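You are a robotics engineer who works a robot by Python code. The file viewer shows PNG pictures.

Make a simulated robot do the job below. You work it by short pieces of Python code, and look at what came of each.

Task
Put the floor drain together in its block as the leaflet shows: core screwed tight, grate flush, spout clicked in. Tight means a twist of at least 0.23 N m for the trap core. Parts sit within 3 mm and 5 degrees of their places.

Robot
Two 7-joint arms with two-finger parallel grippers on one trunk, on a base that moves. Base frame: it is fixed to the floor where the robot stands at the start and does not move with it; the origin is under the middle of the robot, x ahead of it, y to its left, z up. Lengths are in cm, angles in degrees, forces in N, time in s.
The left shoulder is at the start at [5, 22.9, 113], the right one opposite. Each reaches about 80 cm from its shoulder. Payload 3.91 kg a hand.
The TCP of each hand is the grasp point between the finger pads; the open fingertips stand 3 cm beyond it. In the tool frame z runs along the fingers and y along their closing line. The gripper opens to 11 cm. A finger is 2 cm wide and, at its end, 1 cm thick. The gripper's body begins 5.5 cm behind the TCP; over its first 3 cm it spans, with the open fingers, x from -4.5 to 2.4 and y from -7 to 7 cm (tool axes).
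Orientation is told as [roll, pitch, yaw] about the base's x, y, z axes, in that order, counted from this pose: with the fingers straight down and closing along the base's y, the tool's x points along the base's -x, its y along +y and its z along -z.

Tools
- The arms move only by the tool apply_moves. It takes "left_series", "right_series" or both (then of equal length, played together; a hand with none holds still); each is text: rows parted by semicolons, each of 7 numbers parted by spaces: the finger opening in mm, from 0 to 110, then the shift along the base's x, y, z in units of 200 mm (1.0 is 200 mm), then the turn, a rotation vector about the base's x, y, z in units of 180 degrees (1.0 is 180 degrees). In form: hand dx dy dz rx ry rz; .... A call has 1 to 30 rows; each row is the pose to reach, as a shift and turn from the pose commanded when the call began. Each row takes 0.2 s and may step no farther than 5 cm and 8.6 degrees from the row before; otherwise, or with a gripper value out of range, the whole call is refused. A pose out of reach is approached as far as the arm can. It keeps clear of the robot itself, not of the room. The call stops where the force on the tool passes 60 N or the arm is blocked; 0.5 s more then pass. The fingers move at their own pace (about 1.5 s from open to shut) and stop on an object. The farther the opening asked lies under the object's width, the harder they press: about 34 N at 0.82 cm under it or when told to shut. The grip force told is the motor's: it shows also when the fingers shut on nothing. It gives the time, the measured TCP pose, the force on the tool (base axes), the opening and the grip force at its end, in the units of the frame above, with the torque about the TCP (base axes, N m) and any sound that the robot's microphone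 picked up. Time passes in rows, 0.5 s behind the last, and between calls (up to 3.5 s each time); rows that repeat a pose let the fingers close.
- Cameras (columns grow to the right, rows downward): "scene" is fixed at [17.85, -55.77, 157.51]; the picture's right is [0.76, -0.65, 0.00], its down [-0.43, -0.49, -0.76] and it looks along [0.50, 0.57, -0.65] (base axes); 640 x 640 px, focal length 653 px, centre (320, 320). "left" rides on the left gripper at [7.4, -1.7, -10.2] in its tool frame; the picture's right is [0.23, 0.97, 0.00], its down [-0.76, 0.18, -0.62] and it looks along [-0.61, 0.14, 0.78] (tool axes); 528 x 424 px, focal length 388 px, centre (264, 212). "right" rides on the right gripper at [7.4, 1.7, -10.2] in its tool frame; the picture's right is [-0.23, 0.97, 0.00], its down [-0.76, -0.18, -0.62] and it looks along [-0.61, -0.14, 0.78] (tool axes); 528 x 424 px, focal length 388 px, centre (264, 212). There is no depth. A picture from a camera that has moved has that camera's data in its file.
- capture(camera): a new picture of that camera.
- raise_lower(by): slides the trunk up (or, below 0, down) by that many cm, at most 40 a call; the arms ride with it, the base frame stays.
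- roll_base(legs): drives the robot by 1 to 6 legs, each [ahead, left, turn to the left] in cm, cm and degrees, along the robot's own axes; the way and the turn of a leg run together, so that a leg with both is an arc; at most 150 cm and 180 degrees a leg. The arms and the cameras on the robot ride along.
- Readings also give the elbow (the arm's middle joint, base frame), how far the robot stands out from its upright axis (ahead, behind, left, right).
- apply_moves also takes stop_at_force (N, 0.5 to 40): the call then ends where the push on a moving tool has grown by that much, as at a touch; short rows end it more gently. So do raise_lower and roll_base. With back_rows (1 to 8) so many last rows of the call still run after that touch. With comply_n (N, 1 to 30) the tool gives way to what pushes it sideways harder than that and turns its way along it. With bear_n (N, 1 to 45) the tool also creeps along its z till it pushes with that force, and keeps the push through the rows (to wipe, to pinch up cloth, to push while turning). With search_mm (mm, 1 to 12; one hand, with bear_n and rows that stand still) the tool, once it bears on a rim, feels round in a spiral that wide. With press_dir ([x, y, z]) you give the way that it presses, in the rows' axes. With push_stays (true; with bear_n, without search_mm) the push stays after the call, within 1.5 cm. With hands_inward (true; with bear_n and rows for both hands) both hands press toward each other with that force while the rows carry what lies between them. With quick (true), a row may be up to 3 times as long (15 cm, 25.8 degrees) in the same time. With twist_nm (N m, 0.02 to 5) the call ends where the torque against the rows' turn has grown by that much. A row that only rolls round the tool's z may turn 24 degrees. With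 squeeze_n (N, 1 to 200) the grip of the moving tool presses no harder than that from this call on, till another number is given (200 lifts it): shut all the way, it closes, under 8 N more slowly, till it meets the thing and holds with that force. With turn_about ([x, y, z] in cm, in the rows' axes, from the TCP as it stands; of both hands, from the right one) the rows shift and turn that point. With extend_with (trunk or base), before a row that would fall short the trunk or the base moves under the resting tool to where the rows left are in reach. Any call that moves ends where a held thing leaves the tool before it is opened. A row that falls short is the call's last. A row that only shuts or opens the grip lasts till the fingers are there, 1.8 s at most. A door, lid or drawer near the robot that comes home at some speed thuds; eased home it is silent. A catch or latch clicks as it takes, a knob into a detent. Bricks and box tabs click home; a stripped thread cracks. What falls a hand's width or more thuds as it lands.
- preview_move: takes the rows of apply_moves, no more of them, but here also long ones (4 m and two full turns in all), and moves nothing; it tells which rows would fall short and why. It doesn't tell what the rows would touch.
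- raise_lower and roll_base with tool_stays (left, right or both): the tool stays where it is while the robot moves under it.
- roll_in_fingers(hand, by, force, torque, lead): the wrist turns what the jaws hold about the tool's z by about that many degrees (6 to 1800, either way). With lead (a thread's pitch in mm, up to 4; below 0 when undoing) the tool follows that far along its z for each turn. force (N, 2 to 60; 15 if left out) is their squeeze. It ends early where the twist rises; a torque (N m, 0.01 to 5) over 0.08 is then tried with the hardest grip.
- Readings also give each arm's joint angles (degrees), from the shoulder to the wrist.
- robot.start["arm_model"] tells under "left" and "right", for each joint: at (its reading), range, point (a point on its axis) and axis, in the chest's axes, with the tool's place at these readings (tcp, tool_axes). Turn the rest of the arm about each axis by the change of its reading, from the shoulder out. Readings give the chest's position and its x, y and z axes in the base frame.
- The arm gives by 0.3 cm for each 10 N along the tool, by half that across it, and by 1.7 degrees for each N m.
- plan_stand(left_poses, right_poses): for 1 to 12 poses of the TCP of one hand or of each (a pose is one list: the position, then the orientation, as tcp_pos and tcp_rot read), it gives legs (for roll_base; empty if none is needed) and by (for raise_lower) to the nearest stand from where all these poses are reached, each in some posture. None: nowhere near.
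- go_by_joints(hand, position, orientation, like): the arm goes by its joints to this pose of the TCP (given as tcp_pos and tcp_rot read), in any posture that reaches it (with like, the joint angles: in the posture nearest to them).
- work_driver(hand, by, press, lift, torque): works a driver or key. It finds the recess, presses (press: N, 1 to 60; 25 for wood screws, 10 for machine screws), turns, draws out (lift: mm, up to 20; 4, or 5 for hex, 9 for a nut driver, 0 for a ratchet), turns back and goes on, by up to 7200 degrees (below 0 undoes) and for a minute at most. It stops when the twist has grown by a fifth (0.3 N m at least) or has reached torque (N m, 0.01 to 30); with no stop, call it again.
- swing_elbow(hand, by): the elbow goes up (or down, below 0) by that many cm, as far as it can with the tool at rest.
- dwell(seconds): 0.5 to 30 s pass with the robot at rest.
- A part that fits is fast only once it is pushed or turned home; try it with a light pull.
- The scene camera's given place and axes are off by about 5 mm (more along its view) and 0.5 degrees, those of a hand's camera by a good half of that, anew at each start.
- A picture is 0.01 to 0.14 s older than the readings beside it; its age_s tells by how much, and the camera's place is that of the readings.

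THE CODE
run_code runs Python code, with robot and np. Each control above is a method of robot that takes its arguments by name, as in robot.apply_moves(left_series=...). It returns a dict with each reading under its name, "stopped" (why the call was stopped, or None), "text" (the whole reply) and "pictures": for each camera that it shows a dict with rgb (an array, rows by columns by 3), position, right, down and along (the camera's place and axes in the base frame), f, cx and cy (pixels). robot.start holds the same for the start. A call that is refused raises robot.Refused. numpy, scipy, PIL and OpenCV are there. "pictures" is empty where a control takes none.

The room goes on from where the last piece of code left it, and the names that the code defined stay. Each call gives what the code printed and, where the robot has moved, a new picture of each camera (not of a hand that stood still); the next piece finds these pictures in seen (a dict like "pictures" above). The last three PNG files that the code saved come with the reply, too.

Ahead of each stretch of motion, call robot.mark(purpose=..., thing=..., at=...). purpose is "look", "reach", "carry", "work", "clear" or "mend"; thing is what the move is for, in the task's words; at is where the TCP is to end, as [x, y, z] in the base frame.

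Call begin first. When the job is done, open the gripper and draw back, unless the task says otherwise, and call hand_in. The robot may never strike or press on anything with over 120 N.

Request:
begin()

```text
The code runs in /workdir/runs/start0.
t: 0.0
left_tcp_pos: [38.34, 15.94, 114.02]
left_tcp_rot: [0.0, -0.1, 0.1]
left_wrist_force: [-0.6, 0.0, 0.2]
left_ft_torque: [0.0, -0.01, 0.0]
left_gripper_width: 11.01
left_finger_force: 0.0
left_joint angles: [110.3, 41.3, -76.8, 106.9, -66.5, 110.0, -108.4]
left_elbow: [27.96, 42.08, 122.17]
right_tcp_pos: [39.83, -12.07, 107.65]
right_tcp_rot: [-0.1, 0.0, 0.0]
right_wrist_force: [-0.3, -0.5, -0.7]
right_ft_torque: [-0.01, 0.02, 0.0]
right_gripper_width: 10.99
right_finger_force: 0.1
right_joint angles: [89.3, 32.5, -63.2, 108.3, -81.7, 115.2, -102.4]
right_elbow: [32.1, -37.91, 113.61]
trunk travel left (down, up): [-35.0, 15.3]
robot x, y, heading: [0.13, 0.06, -0.1]
stands out: [44.4, 29.5, 48.4, 44.8]
chest position: [-0.03, -0.04, 112.96]
chest axes: [[1.0, 0.0, 0.0], [0.0, 1.0, 0.0], [0.0, 0.0, 1.0]]
at 0 s; pictures: scene, right, left
```

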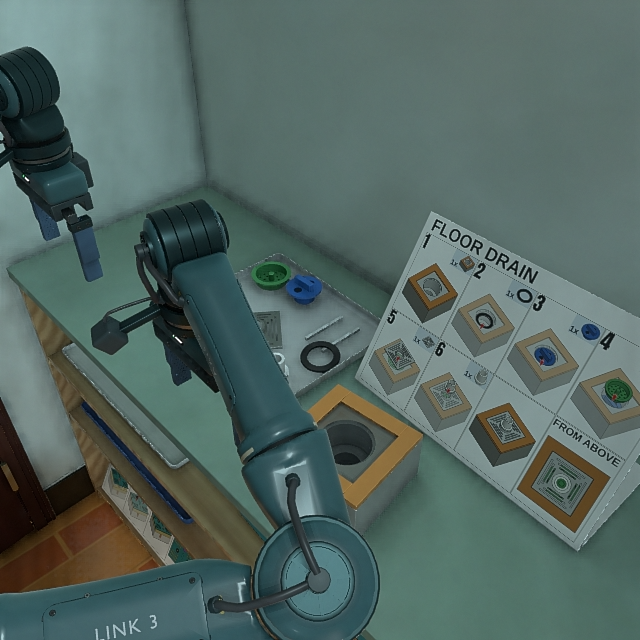

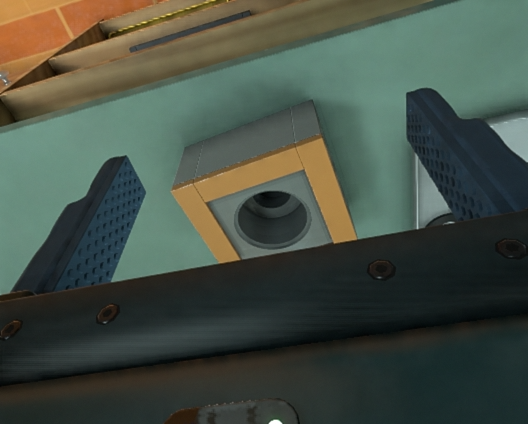

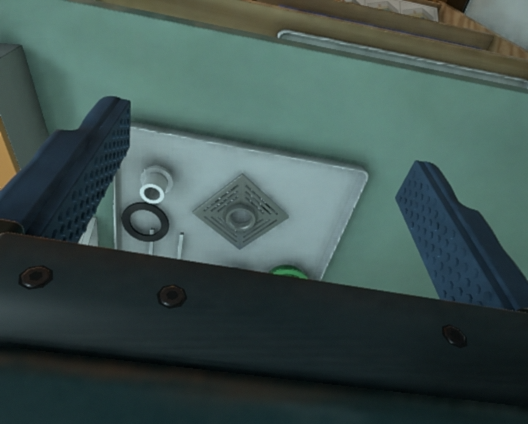

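```python
from PIL import Image
import os
print(os.getcwd())
P=robot.start['pictures']
for k,v in P.items():
    print(k,{a:(b if a!='rgb' else b.shape) for a,b in v.items()})
def crop(pic,box,s,name):
    im=Image.fromarray(pic['rgb'] if isinstance(pic,dict) else pic).crop(box)
    im=im.resize((int(im.width*s),int(im.height*s)),Image.BICUBIC)
    im.save(name)
crop(P['scene'],(350,200,640,560),4,'a.png')
crop(P['scene'],(225,240,395,410),7,'b.png')
crop(P['left'],(100,120,380,300),5,'c.png')
print(robot.start.keys())
print(robot.start['arm_model'])
```

```text
/workdir/runs/start0
scene {'position': array([ 17.85, -55.77, 157.51]), 'right': array([ 0.7557, -0.6549,  0.    ]), 'down': array([-0.4259, -0.4914, -0.7597]), 'along': array([ 0.4975,  0.5741, -0.6503]), 'f': 652.9, 'cx': 320.0, 'cy': 320.0, 'age_s': 0.016, 'rgb': (640, 640, 3)}
right {'position': array([ 32.37, -10.29, 117.8 ]), 'right': array([0.2277, 0.9737, 0.0017]), 'down': array([ 0.7608, -0.179 ,  0.6237]), 'along': array([ 0.6077, -0.1407, -0.7817]), 'f': 388.5, 'cx': 264.0, 'cy': 212.0, 'age_s': 0.029, 'rgb': (424, 528, 3)}
left {'position': array([ 31.13,  14.4 , 124.32]), 'right': array([-0.2289,  0.9735, -0.0012]), 'down': array([0.7606, 0.1796, 0.6239]), 'along': array([ 0.6075,  0.1419, -0.7816]), 'f': 388.5, 'cx': 264.0, 'cy': 212.0, 'age_s': 0.029, 'rgb': (424, 528, 3)}
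dict_keys(['stopped', 'text', 't', 'left_tcp_pos', 'left_tcp_rot', 'left_wrist_force', 'left_ft_torque', 'left_gripper_width', 'left_finger_force', 'left_joint angles', 'left_elbow', 'right_tcp_pos', 'right_tcp_rot', 'right_wrist_force', 'right_ft_torque', 'right_gripper_width', 'right_finger_force', 'right_joint angles', 'right_elbow', 'trunk travel left (down, up)', 'robot x, y, heading', 'stands out', 'chest position', 'chest axes', 'pictures', 'arm_model'])
{'left': {'at': [110.34, 41.32, -76.84, 106.86, -66.49, 109.96, -108.4], 'range': [[-66.0, 170.0], [-23.0, 147.0], [-147.0, 147.0], [2.0, 144.0], [-164.0, 164.0], [-115.0, 115.0], [-172.0, 172.0]], 'point': [[5.0, 16.46, 0.0], [5.0, 22.9, 0.0], [11.55, 29.04, 2.43], [27.88, 41.91, 8.97], [32.38, 34.19, 13.01], [38.44, 16.01, 19.99], [38.45, 16.0, 14.49]], 'axis': [[0.0, -1.0, 0.0], [-0.3476, 0.0, 0.9376], [-0.7042, -0.6603, -0.261], [0.4794, -0.171, -0.8608], [-0.2969, 0.8914, -0.3425], [0.9485, 0.3167, 0.002], [-0.0022, 0.0005, 1.0]], 'slides': [False, False, False, False, False, False, False], 'tcp': [38.48, 16.0, 0.99], 'tool_axes': [[-1.0, -0.0011, -0.0022], [-0.0011, 1.0, -0.0005], [0.0022, -0.0005, -1.0]]}, 'right': {'at': [89.34, 32.45, -63.25, 108.32, -81.72, 115.16, -102.41], 'range': [[-66.0, 170.0], [-23.0, 147.0], [-147.0, 147.0], [2.0, 144.0], [-164.0, 164.0], [-115.0, 115.0], [-172.0, 172.0]], 'point': [[5.0, -16.46, 0.0], [5.0, -22.9, 0.0], [12.85, -27.89, -0.09], [32.13, -38.03, 0.59], [35.9, -30.09, 4.93], [39.87, -12.05, 13.6], [39.87, -12.05, 8.1]], 'axis': [[0.0, -1.0, 0.0], [-0.0116, 0.0, -0.9999], [0.8438, -0.5366, -0.0098], [-0.2312, -0.3798, 0.8957], [0.1946, 0.884, 0.4251], [-0.9766, 0.215, -0.0002], [0.0002, -0.0001, -1.0]], 'slides': [False, False, False, False, False, False, False], 'tcp':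 [39.87, -12.06, -5.4], 'tool_axes': [[-1.0, 0.0001, -0.0002], [0.0001, 1.0, -0.0001], [0.0002, -0.0001, -1.0]]}}
at 0 s; pictures: a.png, b.png, c.png
```

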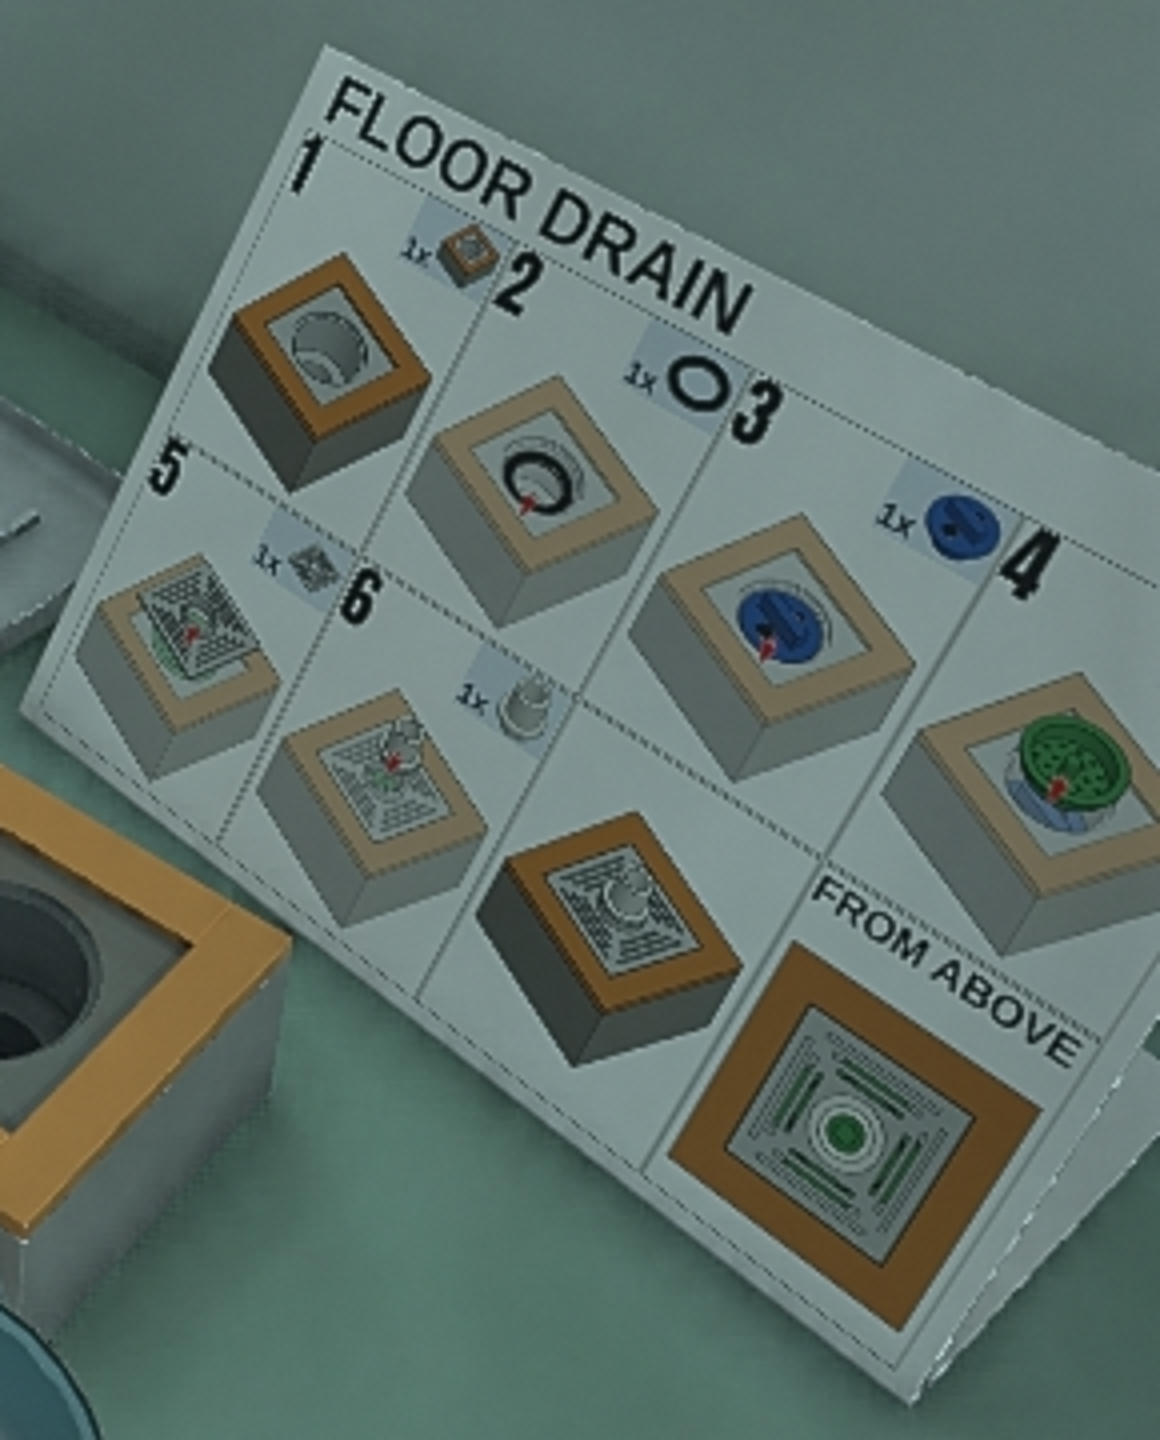

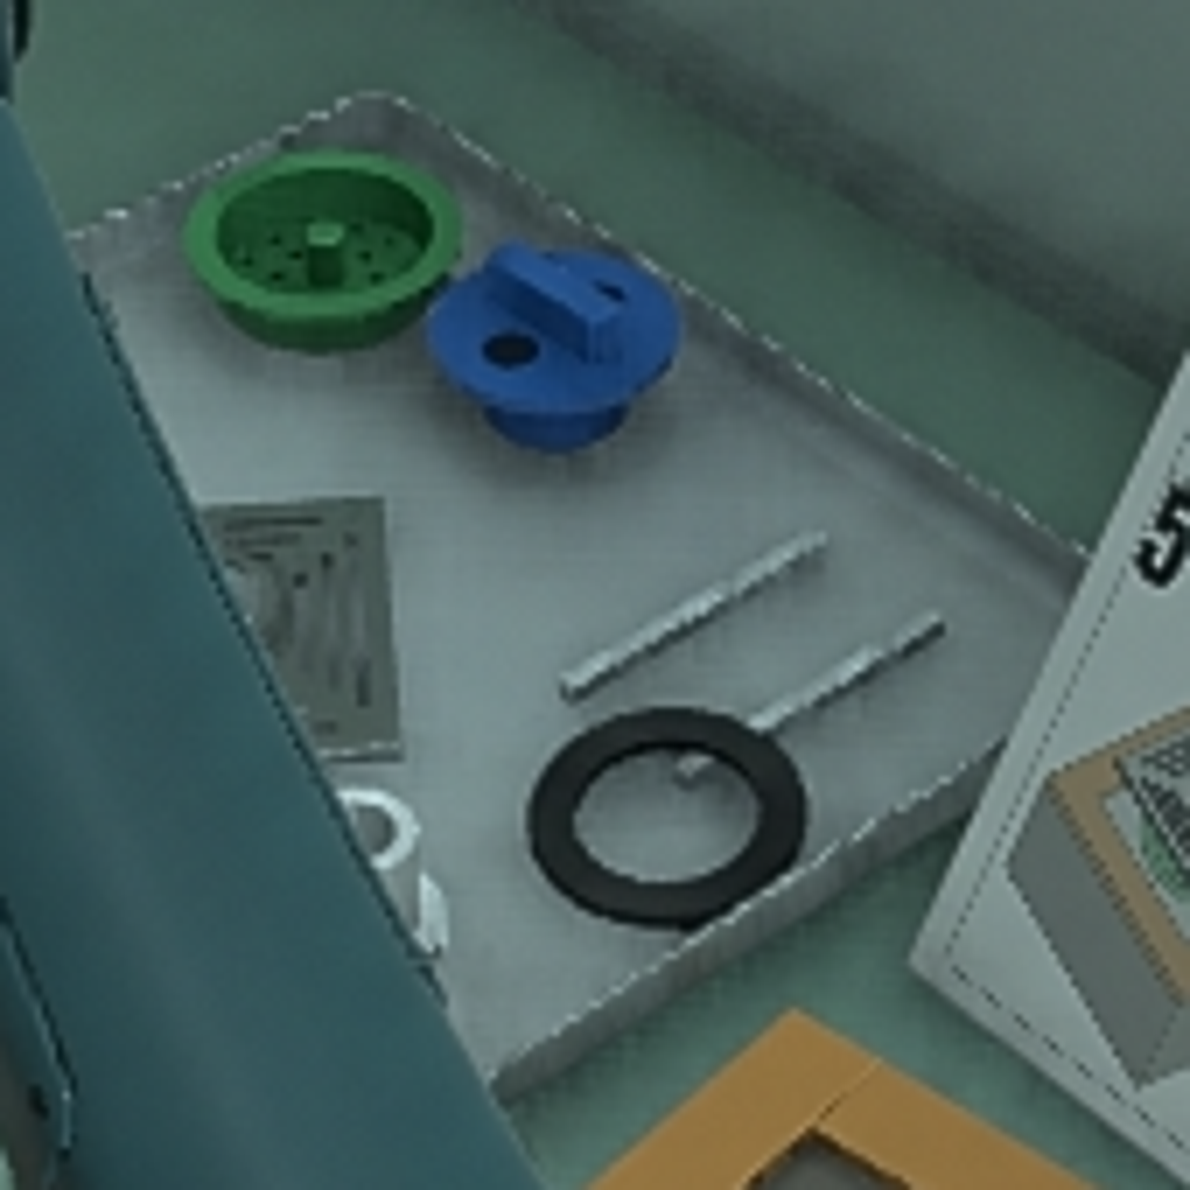

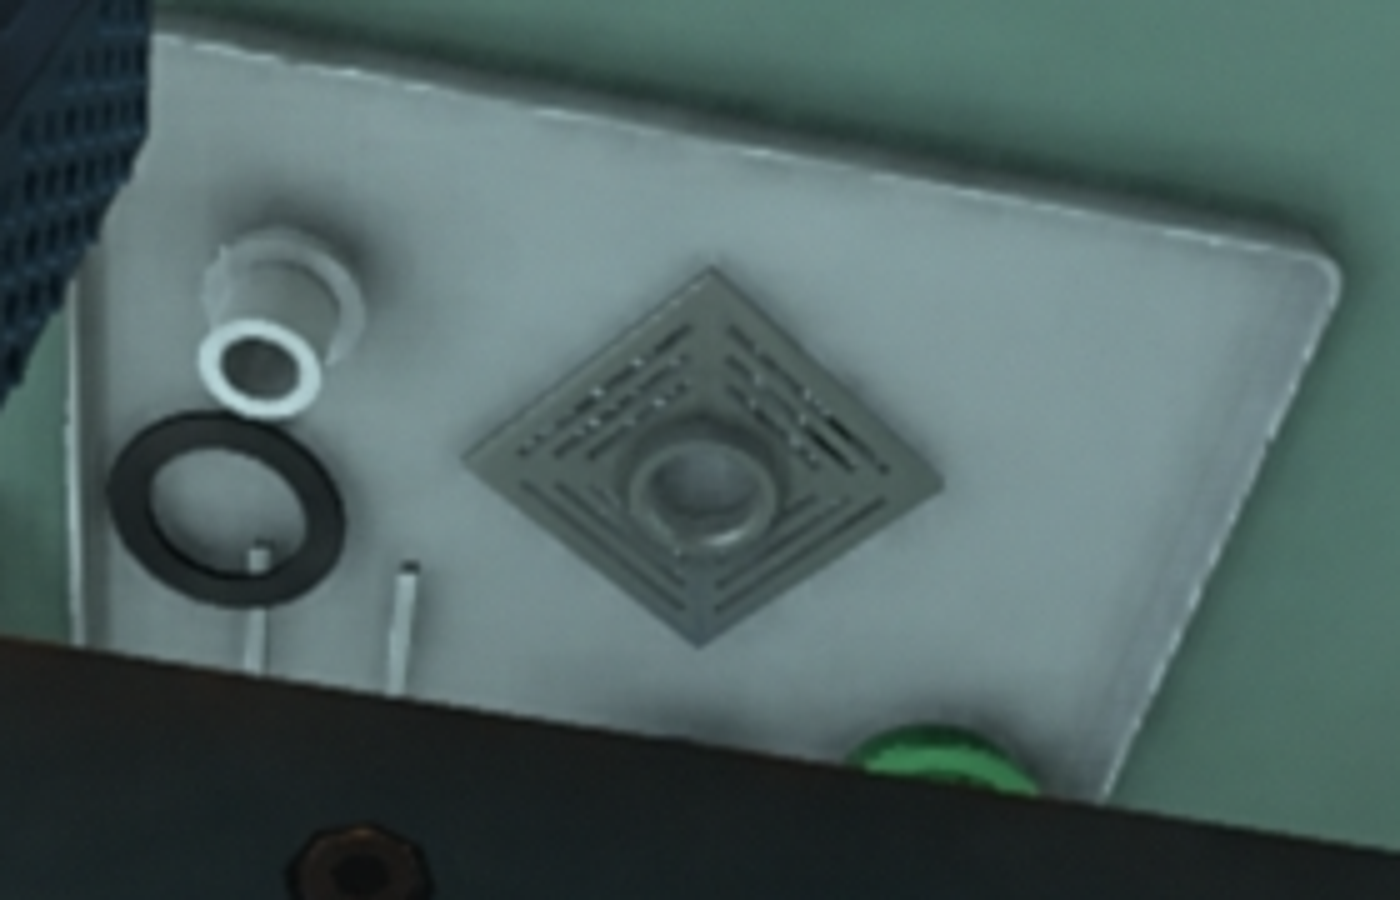

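```python
def ray(pic,u,v):
    d=np.array(pic['along'])+np.array(pic['right'])*(u-pic['cx'])/pic['f']+np.array(pic['down'])*(v-pic['cy'])/pic['f']
    return np.array(pic['position'],float),d/np.linalg.norm(d)
def atz(pic,u,v,z):
    o,d=ray(pic,u,v); return o+d*(z-o[2])/d[2]
def proj(pic,p):
    q=np.array(p,float)-pic['position']
    a=q@pic['along']
    return np.stack([pic['cx']+pic['f']*(q@pic['right'])/a, pic['cy']+pic['f']*(q@pic['down'])/a],-1)
def tri(*obs):
    A=np.zeros((3,3));b=np.zeros(3);R=[]
    for pic,u,v in obs:
        o,d=ray(pic,u,v);M=np.eye(3)-np.outer(d,d);A+=M;b+=M@o;R.append((o,M))
    p=np.linalg.solve(A,b)
    return p.round(2),[round(float(np.linalg.norm(M@(p-o))),2) for o,M in R]
from PIL import ImageDraw
def cropg(pic,box,s,name,step=10,gain=1.0,pts=None,gamma=1.0,grid=True):
    a=pic['rgb'] if isinstance(pic,dict) else pic
    a=(np.clip((a/255.0)*gain,0,1)**gamma*255).astype(np.uint8)
    im=Image.fromarray(a).crop(box)
    im=im.resize((int(im.width*s),int(im.height*s)),Image.BICUBIC)
    d=ImageDraw.Draw(im)
    if grid:
        for u in range((box[0]//step+1)*step,box[2],step):
            x=(u-box[0])*s; d.line([(x,0),(x,8)],fill=(255,255,0)); d.text((x+2,8),str(u),fill=(255,255,0))
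        for v in range((box[1]//step+1)*step,box[3],step):
            y=(v-box[1])*s; d.line([(0,y),(8,y)],fill=(255,255,0)); d.text((10,y-4),str(v),fill=(255,255,0))
    if pts is not None:
        for (u,v) in np.array(pts).reshape(-1,2):
            x=(u-box[0])*s;y=(v-box[1])*s
            d.ellipse([x-1.5,y-1.5,x+1.5,y+1.5],fill=(255,0,0))
    im.save(name)
S0,R0,L0=P['scene'],P['right'],P['left']
cropg(S0,(290,370,440,540),7,'a.png',gain=1.5)
cropg(R0,(160,90,370,280),6,'b.png',gain=1.3)
cropg(S0,(440,270,640,450),6,'c.png',gain=1.6)
```

```text
at 0 s; pictures: a.png, b.png, c.png
```

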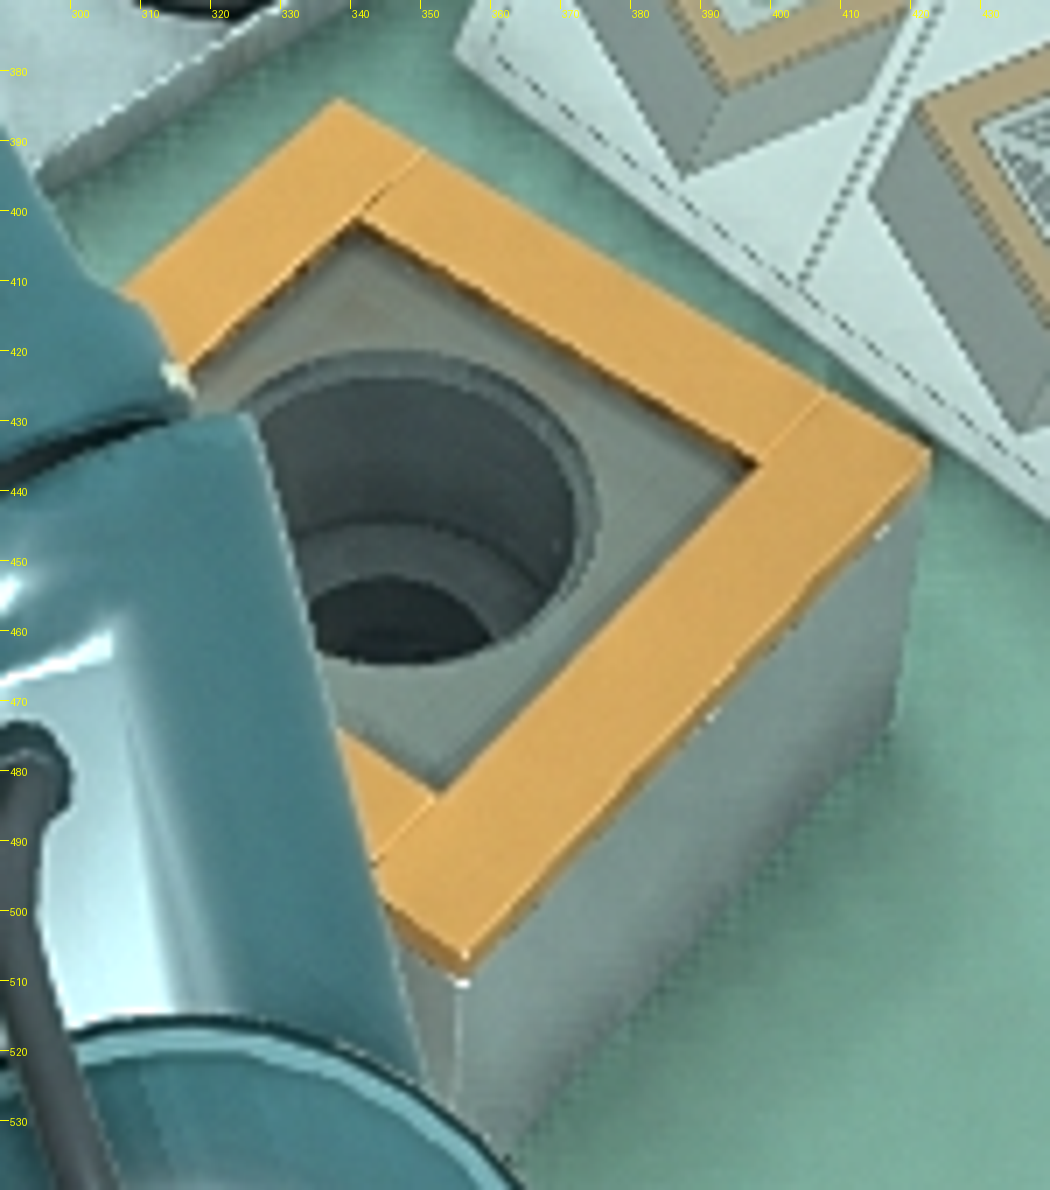

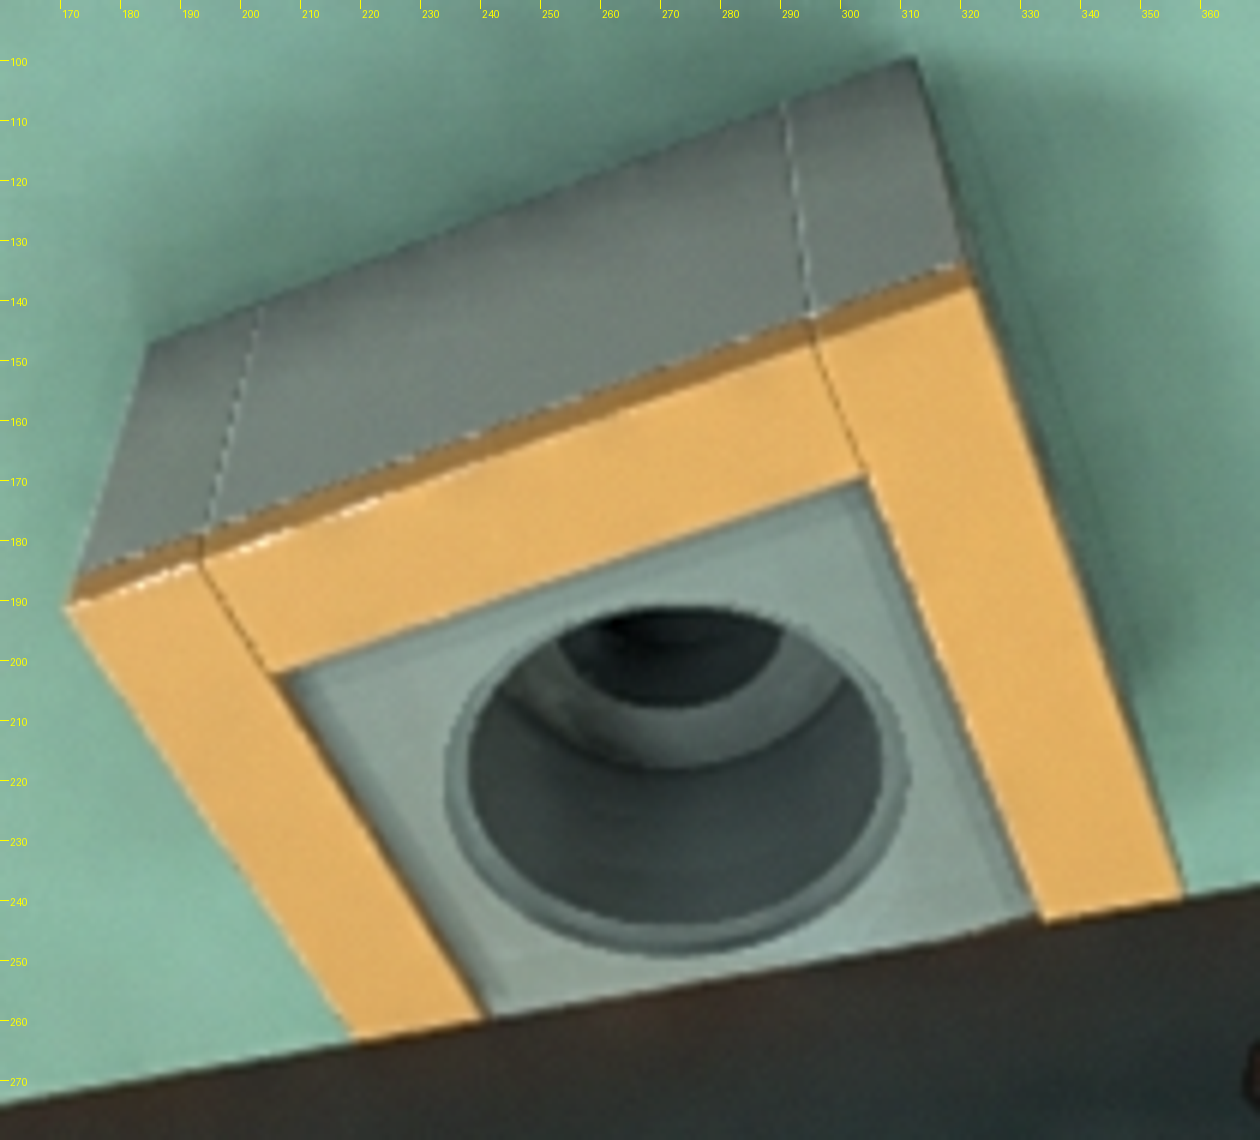

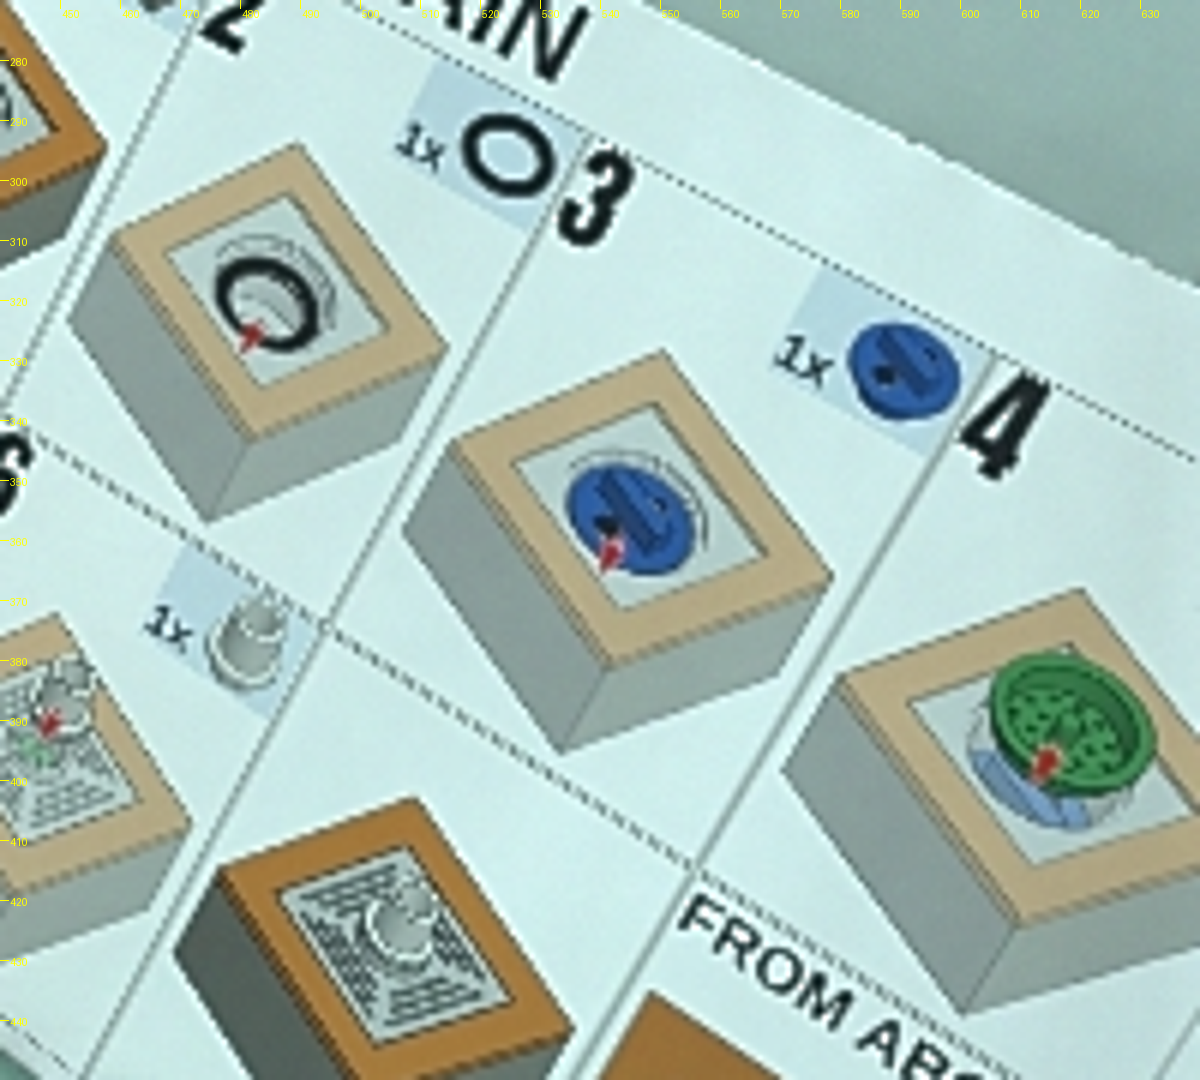

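```python
print(tri((R0,170.5,191),(S0,356.3,506.5)))
print(tri((R0,205.5,202.5),(S0,352.5,483.5)))
cropg(S0,(235,245,375,395),8,'a.png',gain=1.4)
cropg(L0,(105,150,315,290),6,'b.png',gain=1.3)
cropg(R0,(390,100,528,240),6,'c.png',gain=1.3)
```

```text
(array([ 51.4 , -23.8 ,  87.65]), [0.1, 0.1])
(array([ 53.42, -21.  ,  87.63]), [0.05, 0.05])
at 0 s; pictures: a.png, b.png, c.png
```

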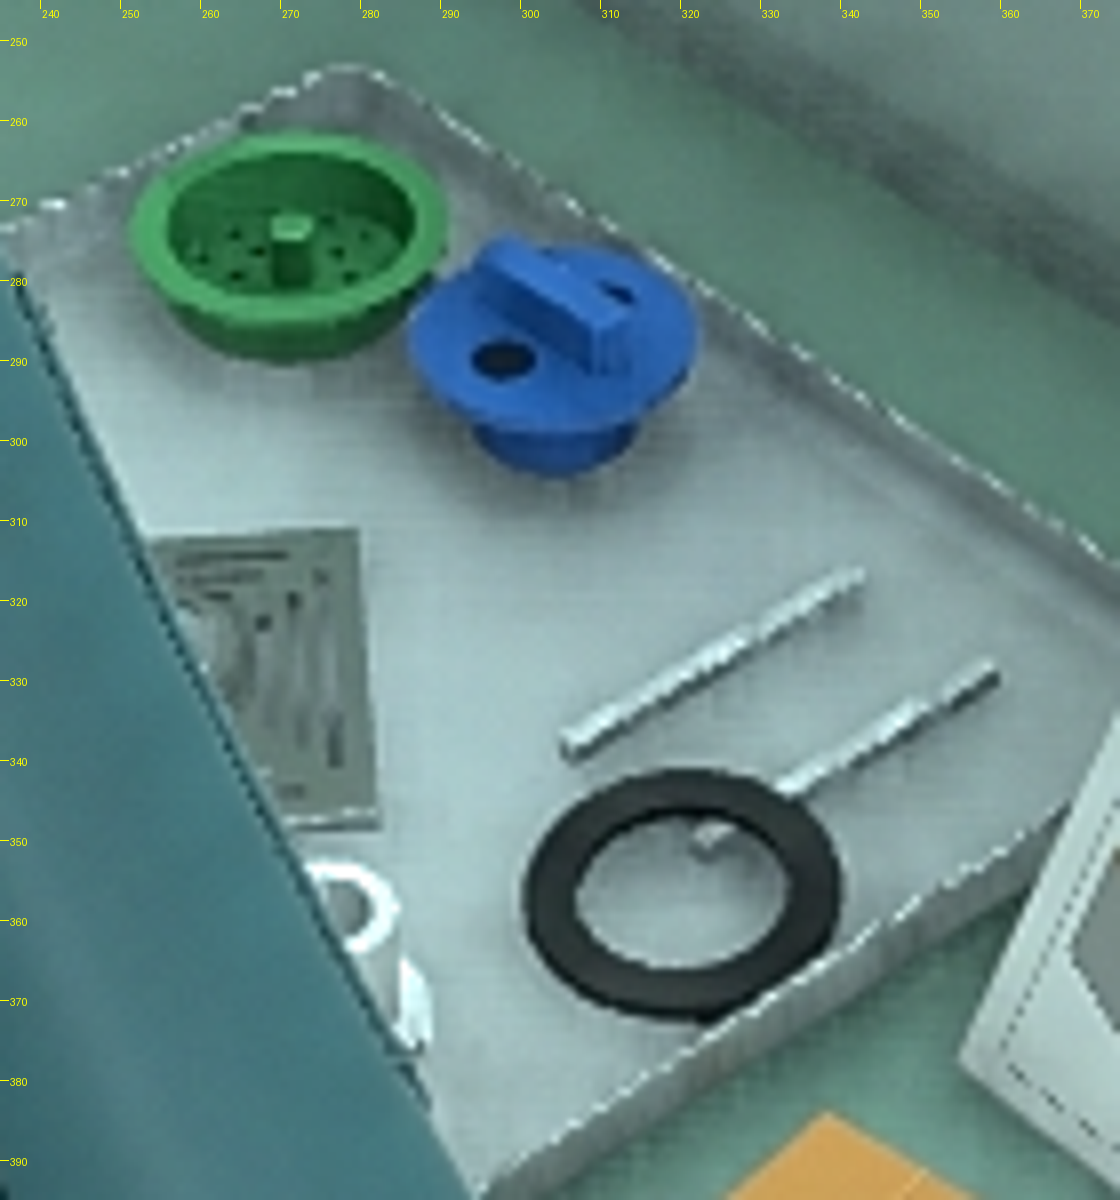

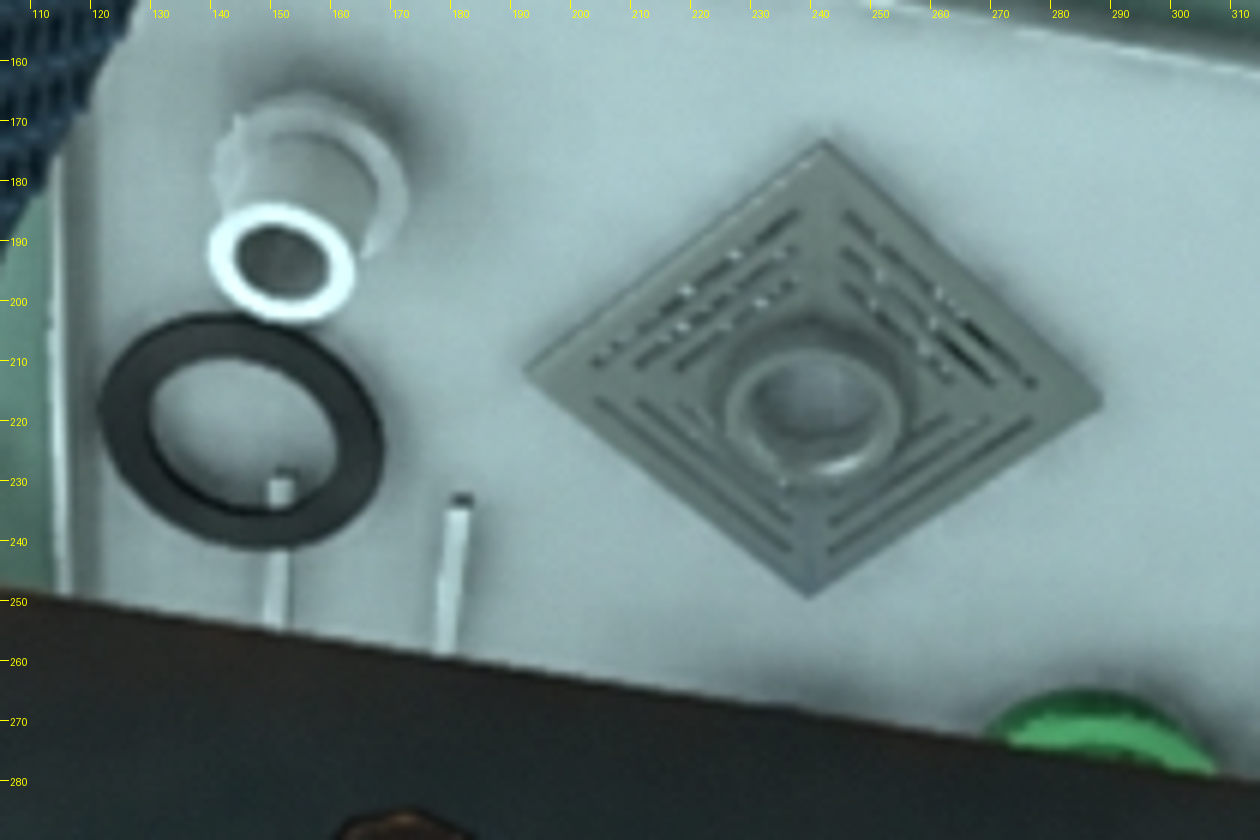

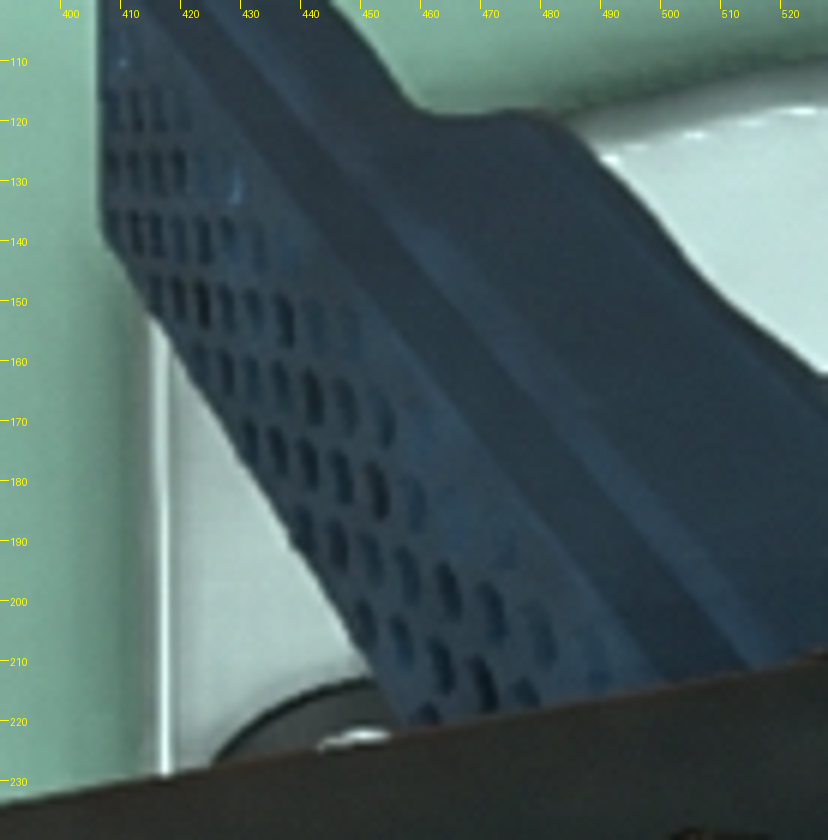

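```python
print('spout top',tri((L0,152,193.7),(S0,277,358.3)))
print('ring',tri((L0,145.3,221.7),(S0,320.3,356.7)))
print('rail',tri((L0,181.5,234.5),(S0,306,337.5)))
print('rail2',tri((L0,152,229.8),(S0,323,349.5)))
print('grate',tri((L0,192,212),(S0,282.5,346.5)),tri((L0,239.7,250),(S0,279.8,311)))
zt=87.64
for n,u,v in [('o1',338.3,383.8),('o2',423,434.7),('o3',356.3,506.5),('i1',341,400.7),('i2',398.5,436.3),('i3',352.5,483.5)]:
    print(n,atz(S0,u,v,zt).round(2))
for n,u,v in [('o3',170.5,191),('o4',322.3,137.5),('i3',205.5,202.5),('i4',304.5,169)]:
    print(n,atz(R0,u,v,zt).round(2))
# table height: bottom corner
for z in (78,79,80,81): print(z,atz(R0,184.5,147.3,z).round(2),atz(R0,312.5,99.3,z).round(2))
```

```text
spout top (array([63.04,  6.99, 83.51]), [0.15, 0.15])
ring (array([71.26,  5.61, 79.84]), [0.25, 0.25])
rail (array([72.66, 11.11, 79.74]), [0.27, 0.27])
rail2 (array([72.76,  6.67, 79.8 ]), [0.2, 0.2])
grate (array([68.13, 12.16, 79.49]), [0.22, 0.22]) (array([74.09, 20.44, 79.34]), [0.37, 0.37])
o1 [63.86 -6.81 87.64]
o2 [ 66.16 -21.5   87.64]
o3 [ 51.51 -23.76  87.64]
i1 [61.9  -9.55 87.64]
i2 [ 63.43 -19.5   87.64]
i3 [ 53.47 -20.99  87.64]
o3 [ 51.29 -23.8   87.64]
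o4 [48.97 -8.96 87.64]
i3 [ 53.36 -20.99  87.64]
i4 [ 51.77 -10.98  87.64]
78 [ 51.89 -24.22  78.  ] [49.55 -8.93 78.  ]
79 [ 51.4  -23.87  79.  ] [49.12 -8.97 79.  ]
80 [ 50.9  -23.52  80.  ] [48.69 -9.   80.  ]
81 [ 50.41 -23.17  81.  ] [48.25 -9.04 81.  ]
at 0 s; pictures: none, as the robot has not moved
```

```python
from scipy.optimize import least_squares
import cv2
from scipy import ndimage as ndi
def circ(c,r,n=90,normal=(0,0,1)):
    nn=np.array(normal,float);nn/=np.linalg.norm(nn)
    a=np.cross([0,1,0],nn);a/=np.linalg.norm(a);b=np.cross(nn,a)
    t=np.linspace(0,2*np.pi,n,endpoint=False)
    return np.array(c)+r*(np.outer(np.cos(t),a)+np.outer(np.sin(t),b))
def fitc(obs,x0,fix={}):
    # obs: list of (pic, [(u,v)..]); params x,y,z,r
    idx=[i for i in range(4) if i not in fix]
    def full(p):
        q=np.array(x0,float)
        for k,v in fix.items(): q[k]=v
        q[idx]=p;return q
    def res(p):
        q=full(p);out=[]
        for pic,pts in obs:
            for u,v in pts:
                w=atz(pic,u,v,q[2]);out.append(np.hypot(*(w[:2]-q[:2]))-q[3])
        return out
    s=least_squares(res,np.array(x0,float)[idx])
    return full(s.x).round(2),np.round(np.sqrt(np.mean(s.fun**2)),3)
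def cp(box,s,pts): return [(box[0]+x/s,box[1]+y/s) for x,y in pts]
bR=(160,90);bS=(290,370)
outer=[(R0,cp(bR,6,[(444,790),(910,770),(680,957),(520,905),(830,905),(470,700)])),(S0,cp(bS,7,[(385,349),(601,515),(510,381),(260,390),(570,595)]))]
inner=[(R0,cp(bR,6,[(467,770),(882,760),(680,925),(530,880),(820,880)])),(S0,cp(bS,7,[(385,376),(577,525),(500,407),(280,408)]))]
ledgeo=[(R0,cp(bR,6,[(675,769),(560,738),(510,700),(790,735),(840,688)])),(S0,cp(bS,7,[(385,521),(305,531),(470,543),(540,595)]))]
ledgei=[(R0,cp(bR,6,[(672,708),(557,640),(600,688),(745,684),(783,632)])),(S0,cp(bS,7,[(385,575),(315,598),(450,594),(492,635)]))]
for n,o in [('outer',outer),('inner',inner),('ledgeo',ledgeo),('ledgei',ledgei)]:
    print(n,fitc(o,[57.6,-15.2,85,3]),fitc(o,[57.6,-15.2,85,3],{0:57.6,1:-15.25}),fitc(o[:1],[57.6,-15.2,85,3],{0:57.52,1:-15.25}))
bS2=(235,245);bL=(105,150)
ro=[(S0,cp(bS2,8,[(522,895),(843,885),(690,767),(680,1021),(570,805),(800,808),(570,985)])),(L0,cp(bL,6,[(98,410),(385,450),(225,312),(255,550),(135,345),(345,365),(135,500),(350,520)]))]
ri=[(S0,cp(bS2,8,[(575,900),(788,895),(690,803),(680,970)])),(L0,cp(bL,6,[(150,410),(337,445),(230,358),(255,518)]))]
for o in (ro,ri):
    print('ring',fitc(o,[71,5.6,80,3]),fitc(o[:1],[71,5.6,80,3],{2:79.8}),fitc(o[1:],[71,5.6,80,3],{2:79.8}))
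core=[(S0,cp(bS2,8,[(408,335),(700,332),(555,247),(555,420),(450,400),(660,395),(660,275)]))]
for z in (81,82,83): print('core flange',fitc(core,[80,20,82,3],{2:z}))
coreb=[(S0,cp(bS2,8,[(472,425),(555,479),(640,425),(500,462),(610,462)]))]
print('core bottom',fitc(coreb,[80,20,82,3],{2:79.3}))
bas=[(S0,cp(bS2,8,[(130,228),(448,220),(292,131),(290,325),(175,298),(405,292),(180,160),(405,160)]))]
for z in (81,82,83): print('basket rim',fitc(bas,[80,20,82,3],{2:z}))
basb=[(S0,cp(bS2,8,[(170,310),(290,364),(410,310),(220,348),(360,348)]))]
print('basket bottom',fitc(basb,[80,20,82,3],{2:79.3}))
sp=[(L0,cp(bL,6,[(208,255),(356,270),(275,203),(290,324)]))]
print('spout top',fitc(sp,[63,7,83.5,1],{2:83.5}))
for u,v in [(192,212),(239.7,250),(242,173.5),(289,217)]: print(atz(L0,u,v,79.6).round(2))
```

```text
outer (array([ 57.75, -15.23,  86.97,   3.97]), np.float64(0.046)) (array([ 57.6 , -15.25,  87.1 ,   3.98]), np.float64(0.07)) (array([ 57.52, -15.25,  87.24,   3.94]), np.float64(0.07))
inner (array([ 57.72, -15.25,  86.64,   3.58]), np.float64(0.025)) (array([ 57.6 , -15.25,  86.72,   3.6 ]), np.float64(0.046)) (array([ 57.52, -15.25,  86.86,   3.57]), np.float64(0.037))
ledgeo (array([ 57.61, -15.22,  82.03,   3.71]), np.float64(0.047)) (array([ 57.6 , -15.25,  82.08,   3.69]), np.float64(0.052)) (array([ 57.52, -15.25,  82.27,   3.65]), np.float64(0.059))
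ledgei (array([ 74.36, -10.57, 120.23,  43.8 ]), np.float64(0.15)) (array([ 57.6 , -15.25, 116.5 ,  24.86]), np.float64(0.237)) (array([ 57.52, -15.25,  82.19,   2.19]), np.float64(0.022))
ring (array([71.36,  5.58, 79.89,  3.68]), np.float64(0.34)) (array([71.04,  5.53, 79.8 ,  3.69]), np.float64(0.185)) (array([71.85,  5.63, 79.8 ,  3.69]), np.float64(0.153))
ring (array([71.41,  5.67, 79.97,  2.47]), np.float64(0.312)) (array([71.16,  5.72, 79.8 ,  2.46]), np.float64(0.139)) (array([71.98,  5.65, 79.8 ,  2.48]), np.float64(0.146))
core flange (array([80.53, 21.2 , 81.  ,  3.46]), np.float64(0.059))
core flange (array([79.71, 20.19, 82.  ,  3.42]), np.float64(0.058))
core flange (array([78.89, 19.18, 83.  ,  3.37]), np.float64(0.057))
core bottom (array([79.68, 20.12, 79.3 ,  2.  ]), np.float64(0.05))
basket rim (array([78.38, 28.76, 81.  ,  3.95]), np.float64(0.049))
basket rim (array([77.59, 27.65, 82.  ,  3.9 ]), np.float64(0.049))
basket rim (array([76.8 , 26.55, 83.  ,  3.85]), np.float64(0.048))
basket bottom (array([-22282.53, -25189.79,     79.3 ,  33702.16]), np.float64(0.881))
spout top (array([63.31,  7.  , 83.5 ,  1.6 ]), np.float64(0.021))
[68.33 12.2  79.6 ]
[74.34 20.52 79.6 ]
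[60.03 18.06 79.6 ]
[65.96 26.36 79.6 ]
at 0 s; pictures: none, as the robot has not moved
```

```python
cropg(S0,(0,140,140,300),7,'a.png',gain=1.6)
cropg(L0,(370,140,528,320),6,'b.png',gain=2.0)
cropg(R0,(0,140,170,310),6,'c.png',gain=2.0)
for u,v in [(0,131),(230,66),(455,0)]: print('edge R',atz(R0,u,v,79).round(1))
for u,v in [(75,0),(528,88)]: print('edge L',atz(L0,u,v,79).round(1))
for u,v in [(8,267),(207,183),(390,290),(356,378),(580,550),(260,540)]: print('S',atz(S0,u,v,79).round(1))
poses=[[71.3,5.6,82.3,0,0,0],[79.7,20.2,85,0,0,0],[77.6,27.6,83,0,0,0],[67.2,19.3,83,0,0,0],[63.2,7,84,0,0,0],[57.6,-15.25,85,0,0,0],[57.6,-15.25,97,0,0,0]]
print(robot.plan_stand(left_poses=poses))
print(robot.plan_stand(right_poses=poses))
print(robot.plan_stand(left_poses=poses[:5],right_poses=poses[5:]))
```

```text
edge R [ 44.9 -42.8  79. ]
edge R [ 43.9 -16.3  79. ]
edge R [42.9  4.8 79. ]
edge L [43.4 -3.  79. ]
edge L [40.8 48.8 79. ]
S [40.7 67.9 79. ]
S [90.8 70.7 79. ]
S [94.2 11.4 79. ]
S [72.7 -1.7 79. ]
S [ 73.3 -43.8  79. ]
S [ 42.5 -15.2  79. ]
{'stopped': None, 'text': 'legs: [[7.5, 7.5, 0.0], [0.0, 0.0, -60.0]]\nby: -10.0', 'legs': [[7.5, 7.5, 0.0], [0.0, 0.0, -60.0]], 'by': -10.0, 'pictures': {}}
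{'stopped': None, 'text': 'legs: [[7.5, 22.5, 0.0], [0.0, 0.0, 60.0]]\nby: -10.0', 'legs': [[7.5, 22.5, 0.0], [0.0, 0.0, 60.0]], 'by': -10.0, 'pictures': {}}
{'stopped': None, 'text': 'legs: [[7.5, 7.5, 0.0], [0.0, 0.0, -30.0]]\nby: 0.0', 'legs': [[7.5, 7.5, 0.0], [0.0, 0.0, -30.0]], 'by': 0.0, 'pictures': {}}
at 0 s; pictures: scene, a.png, b.png, c.png
```

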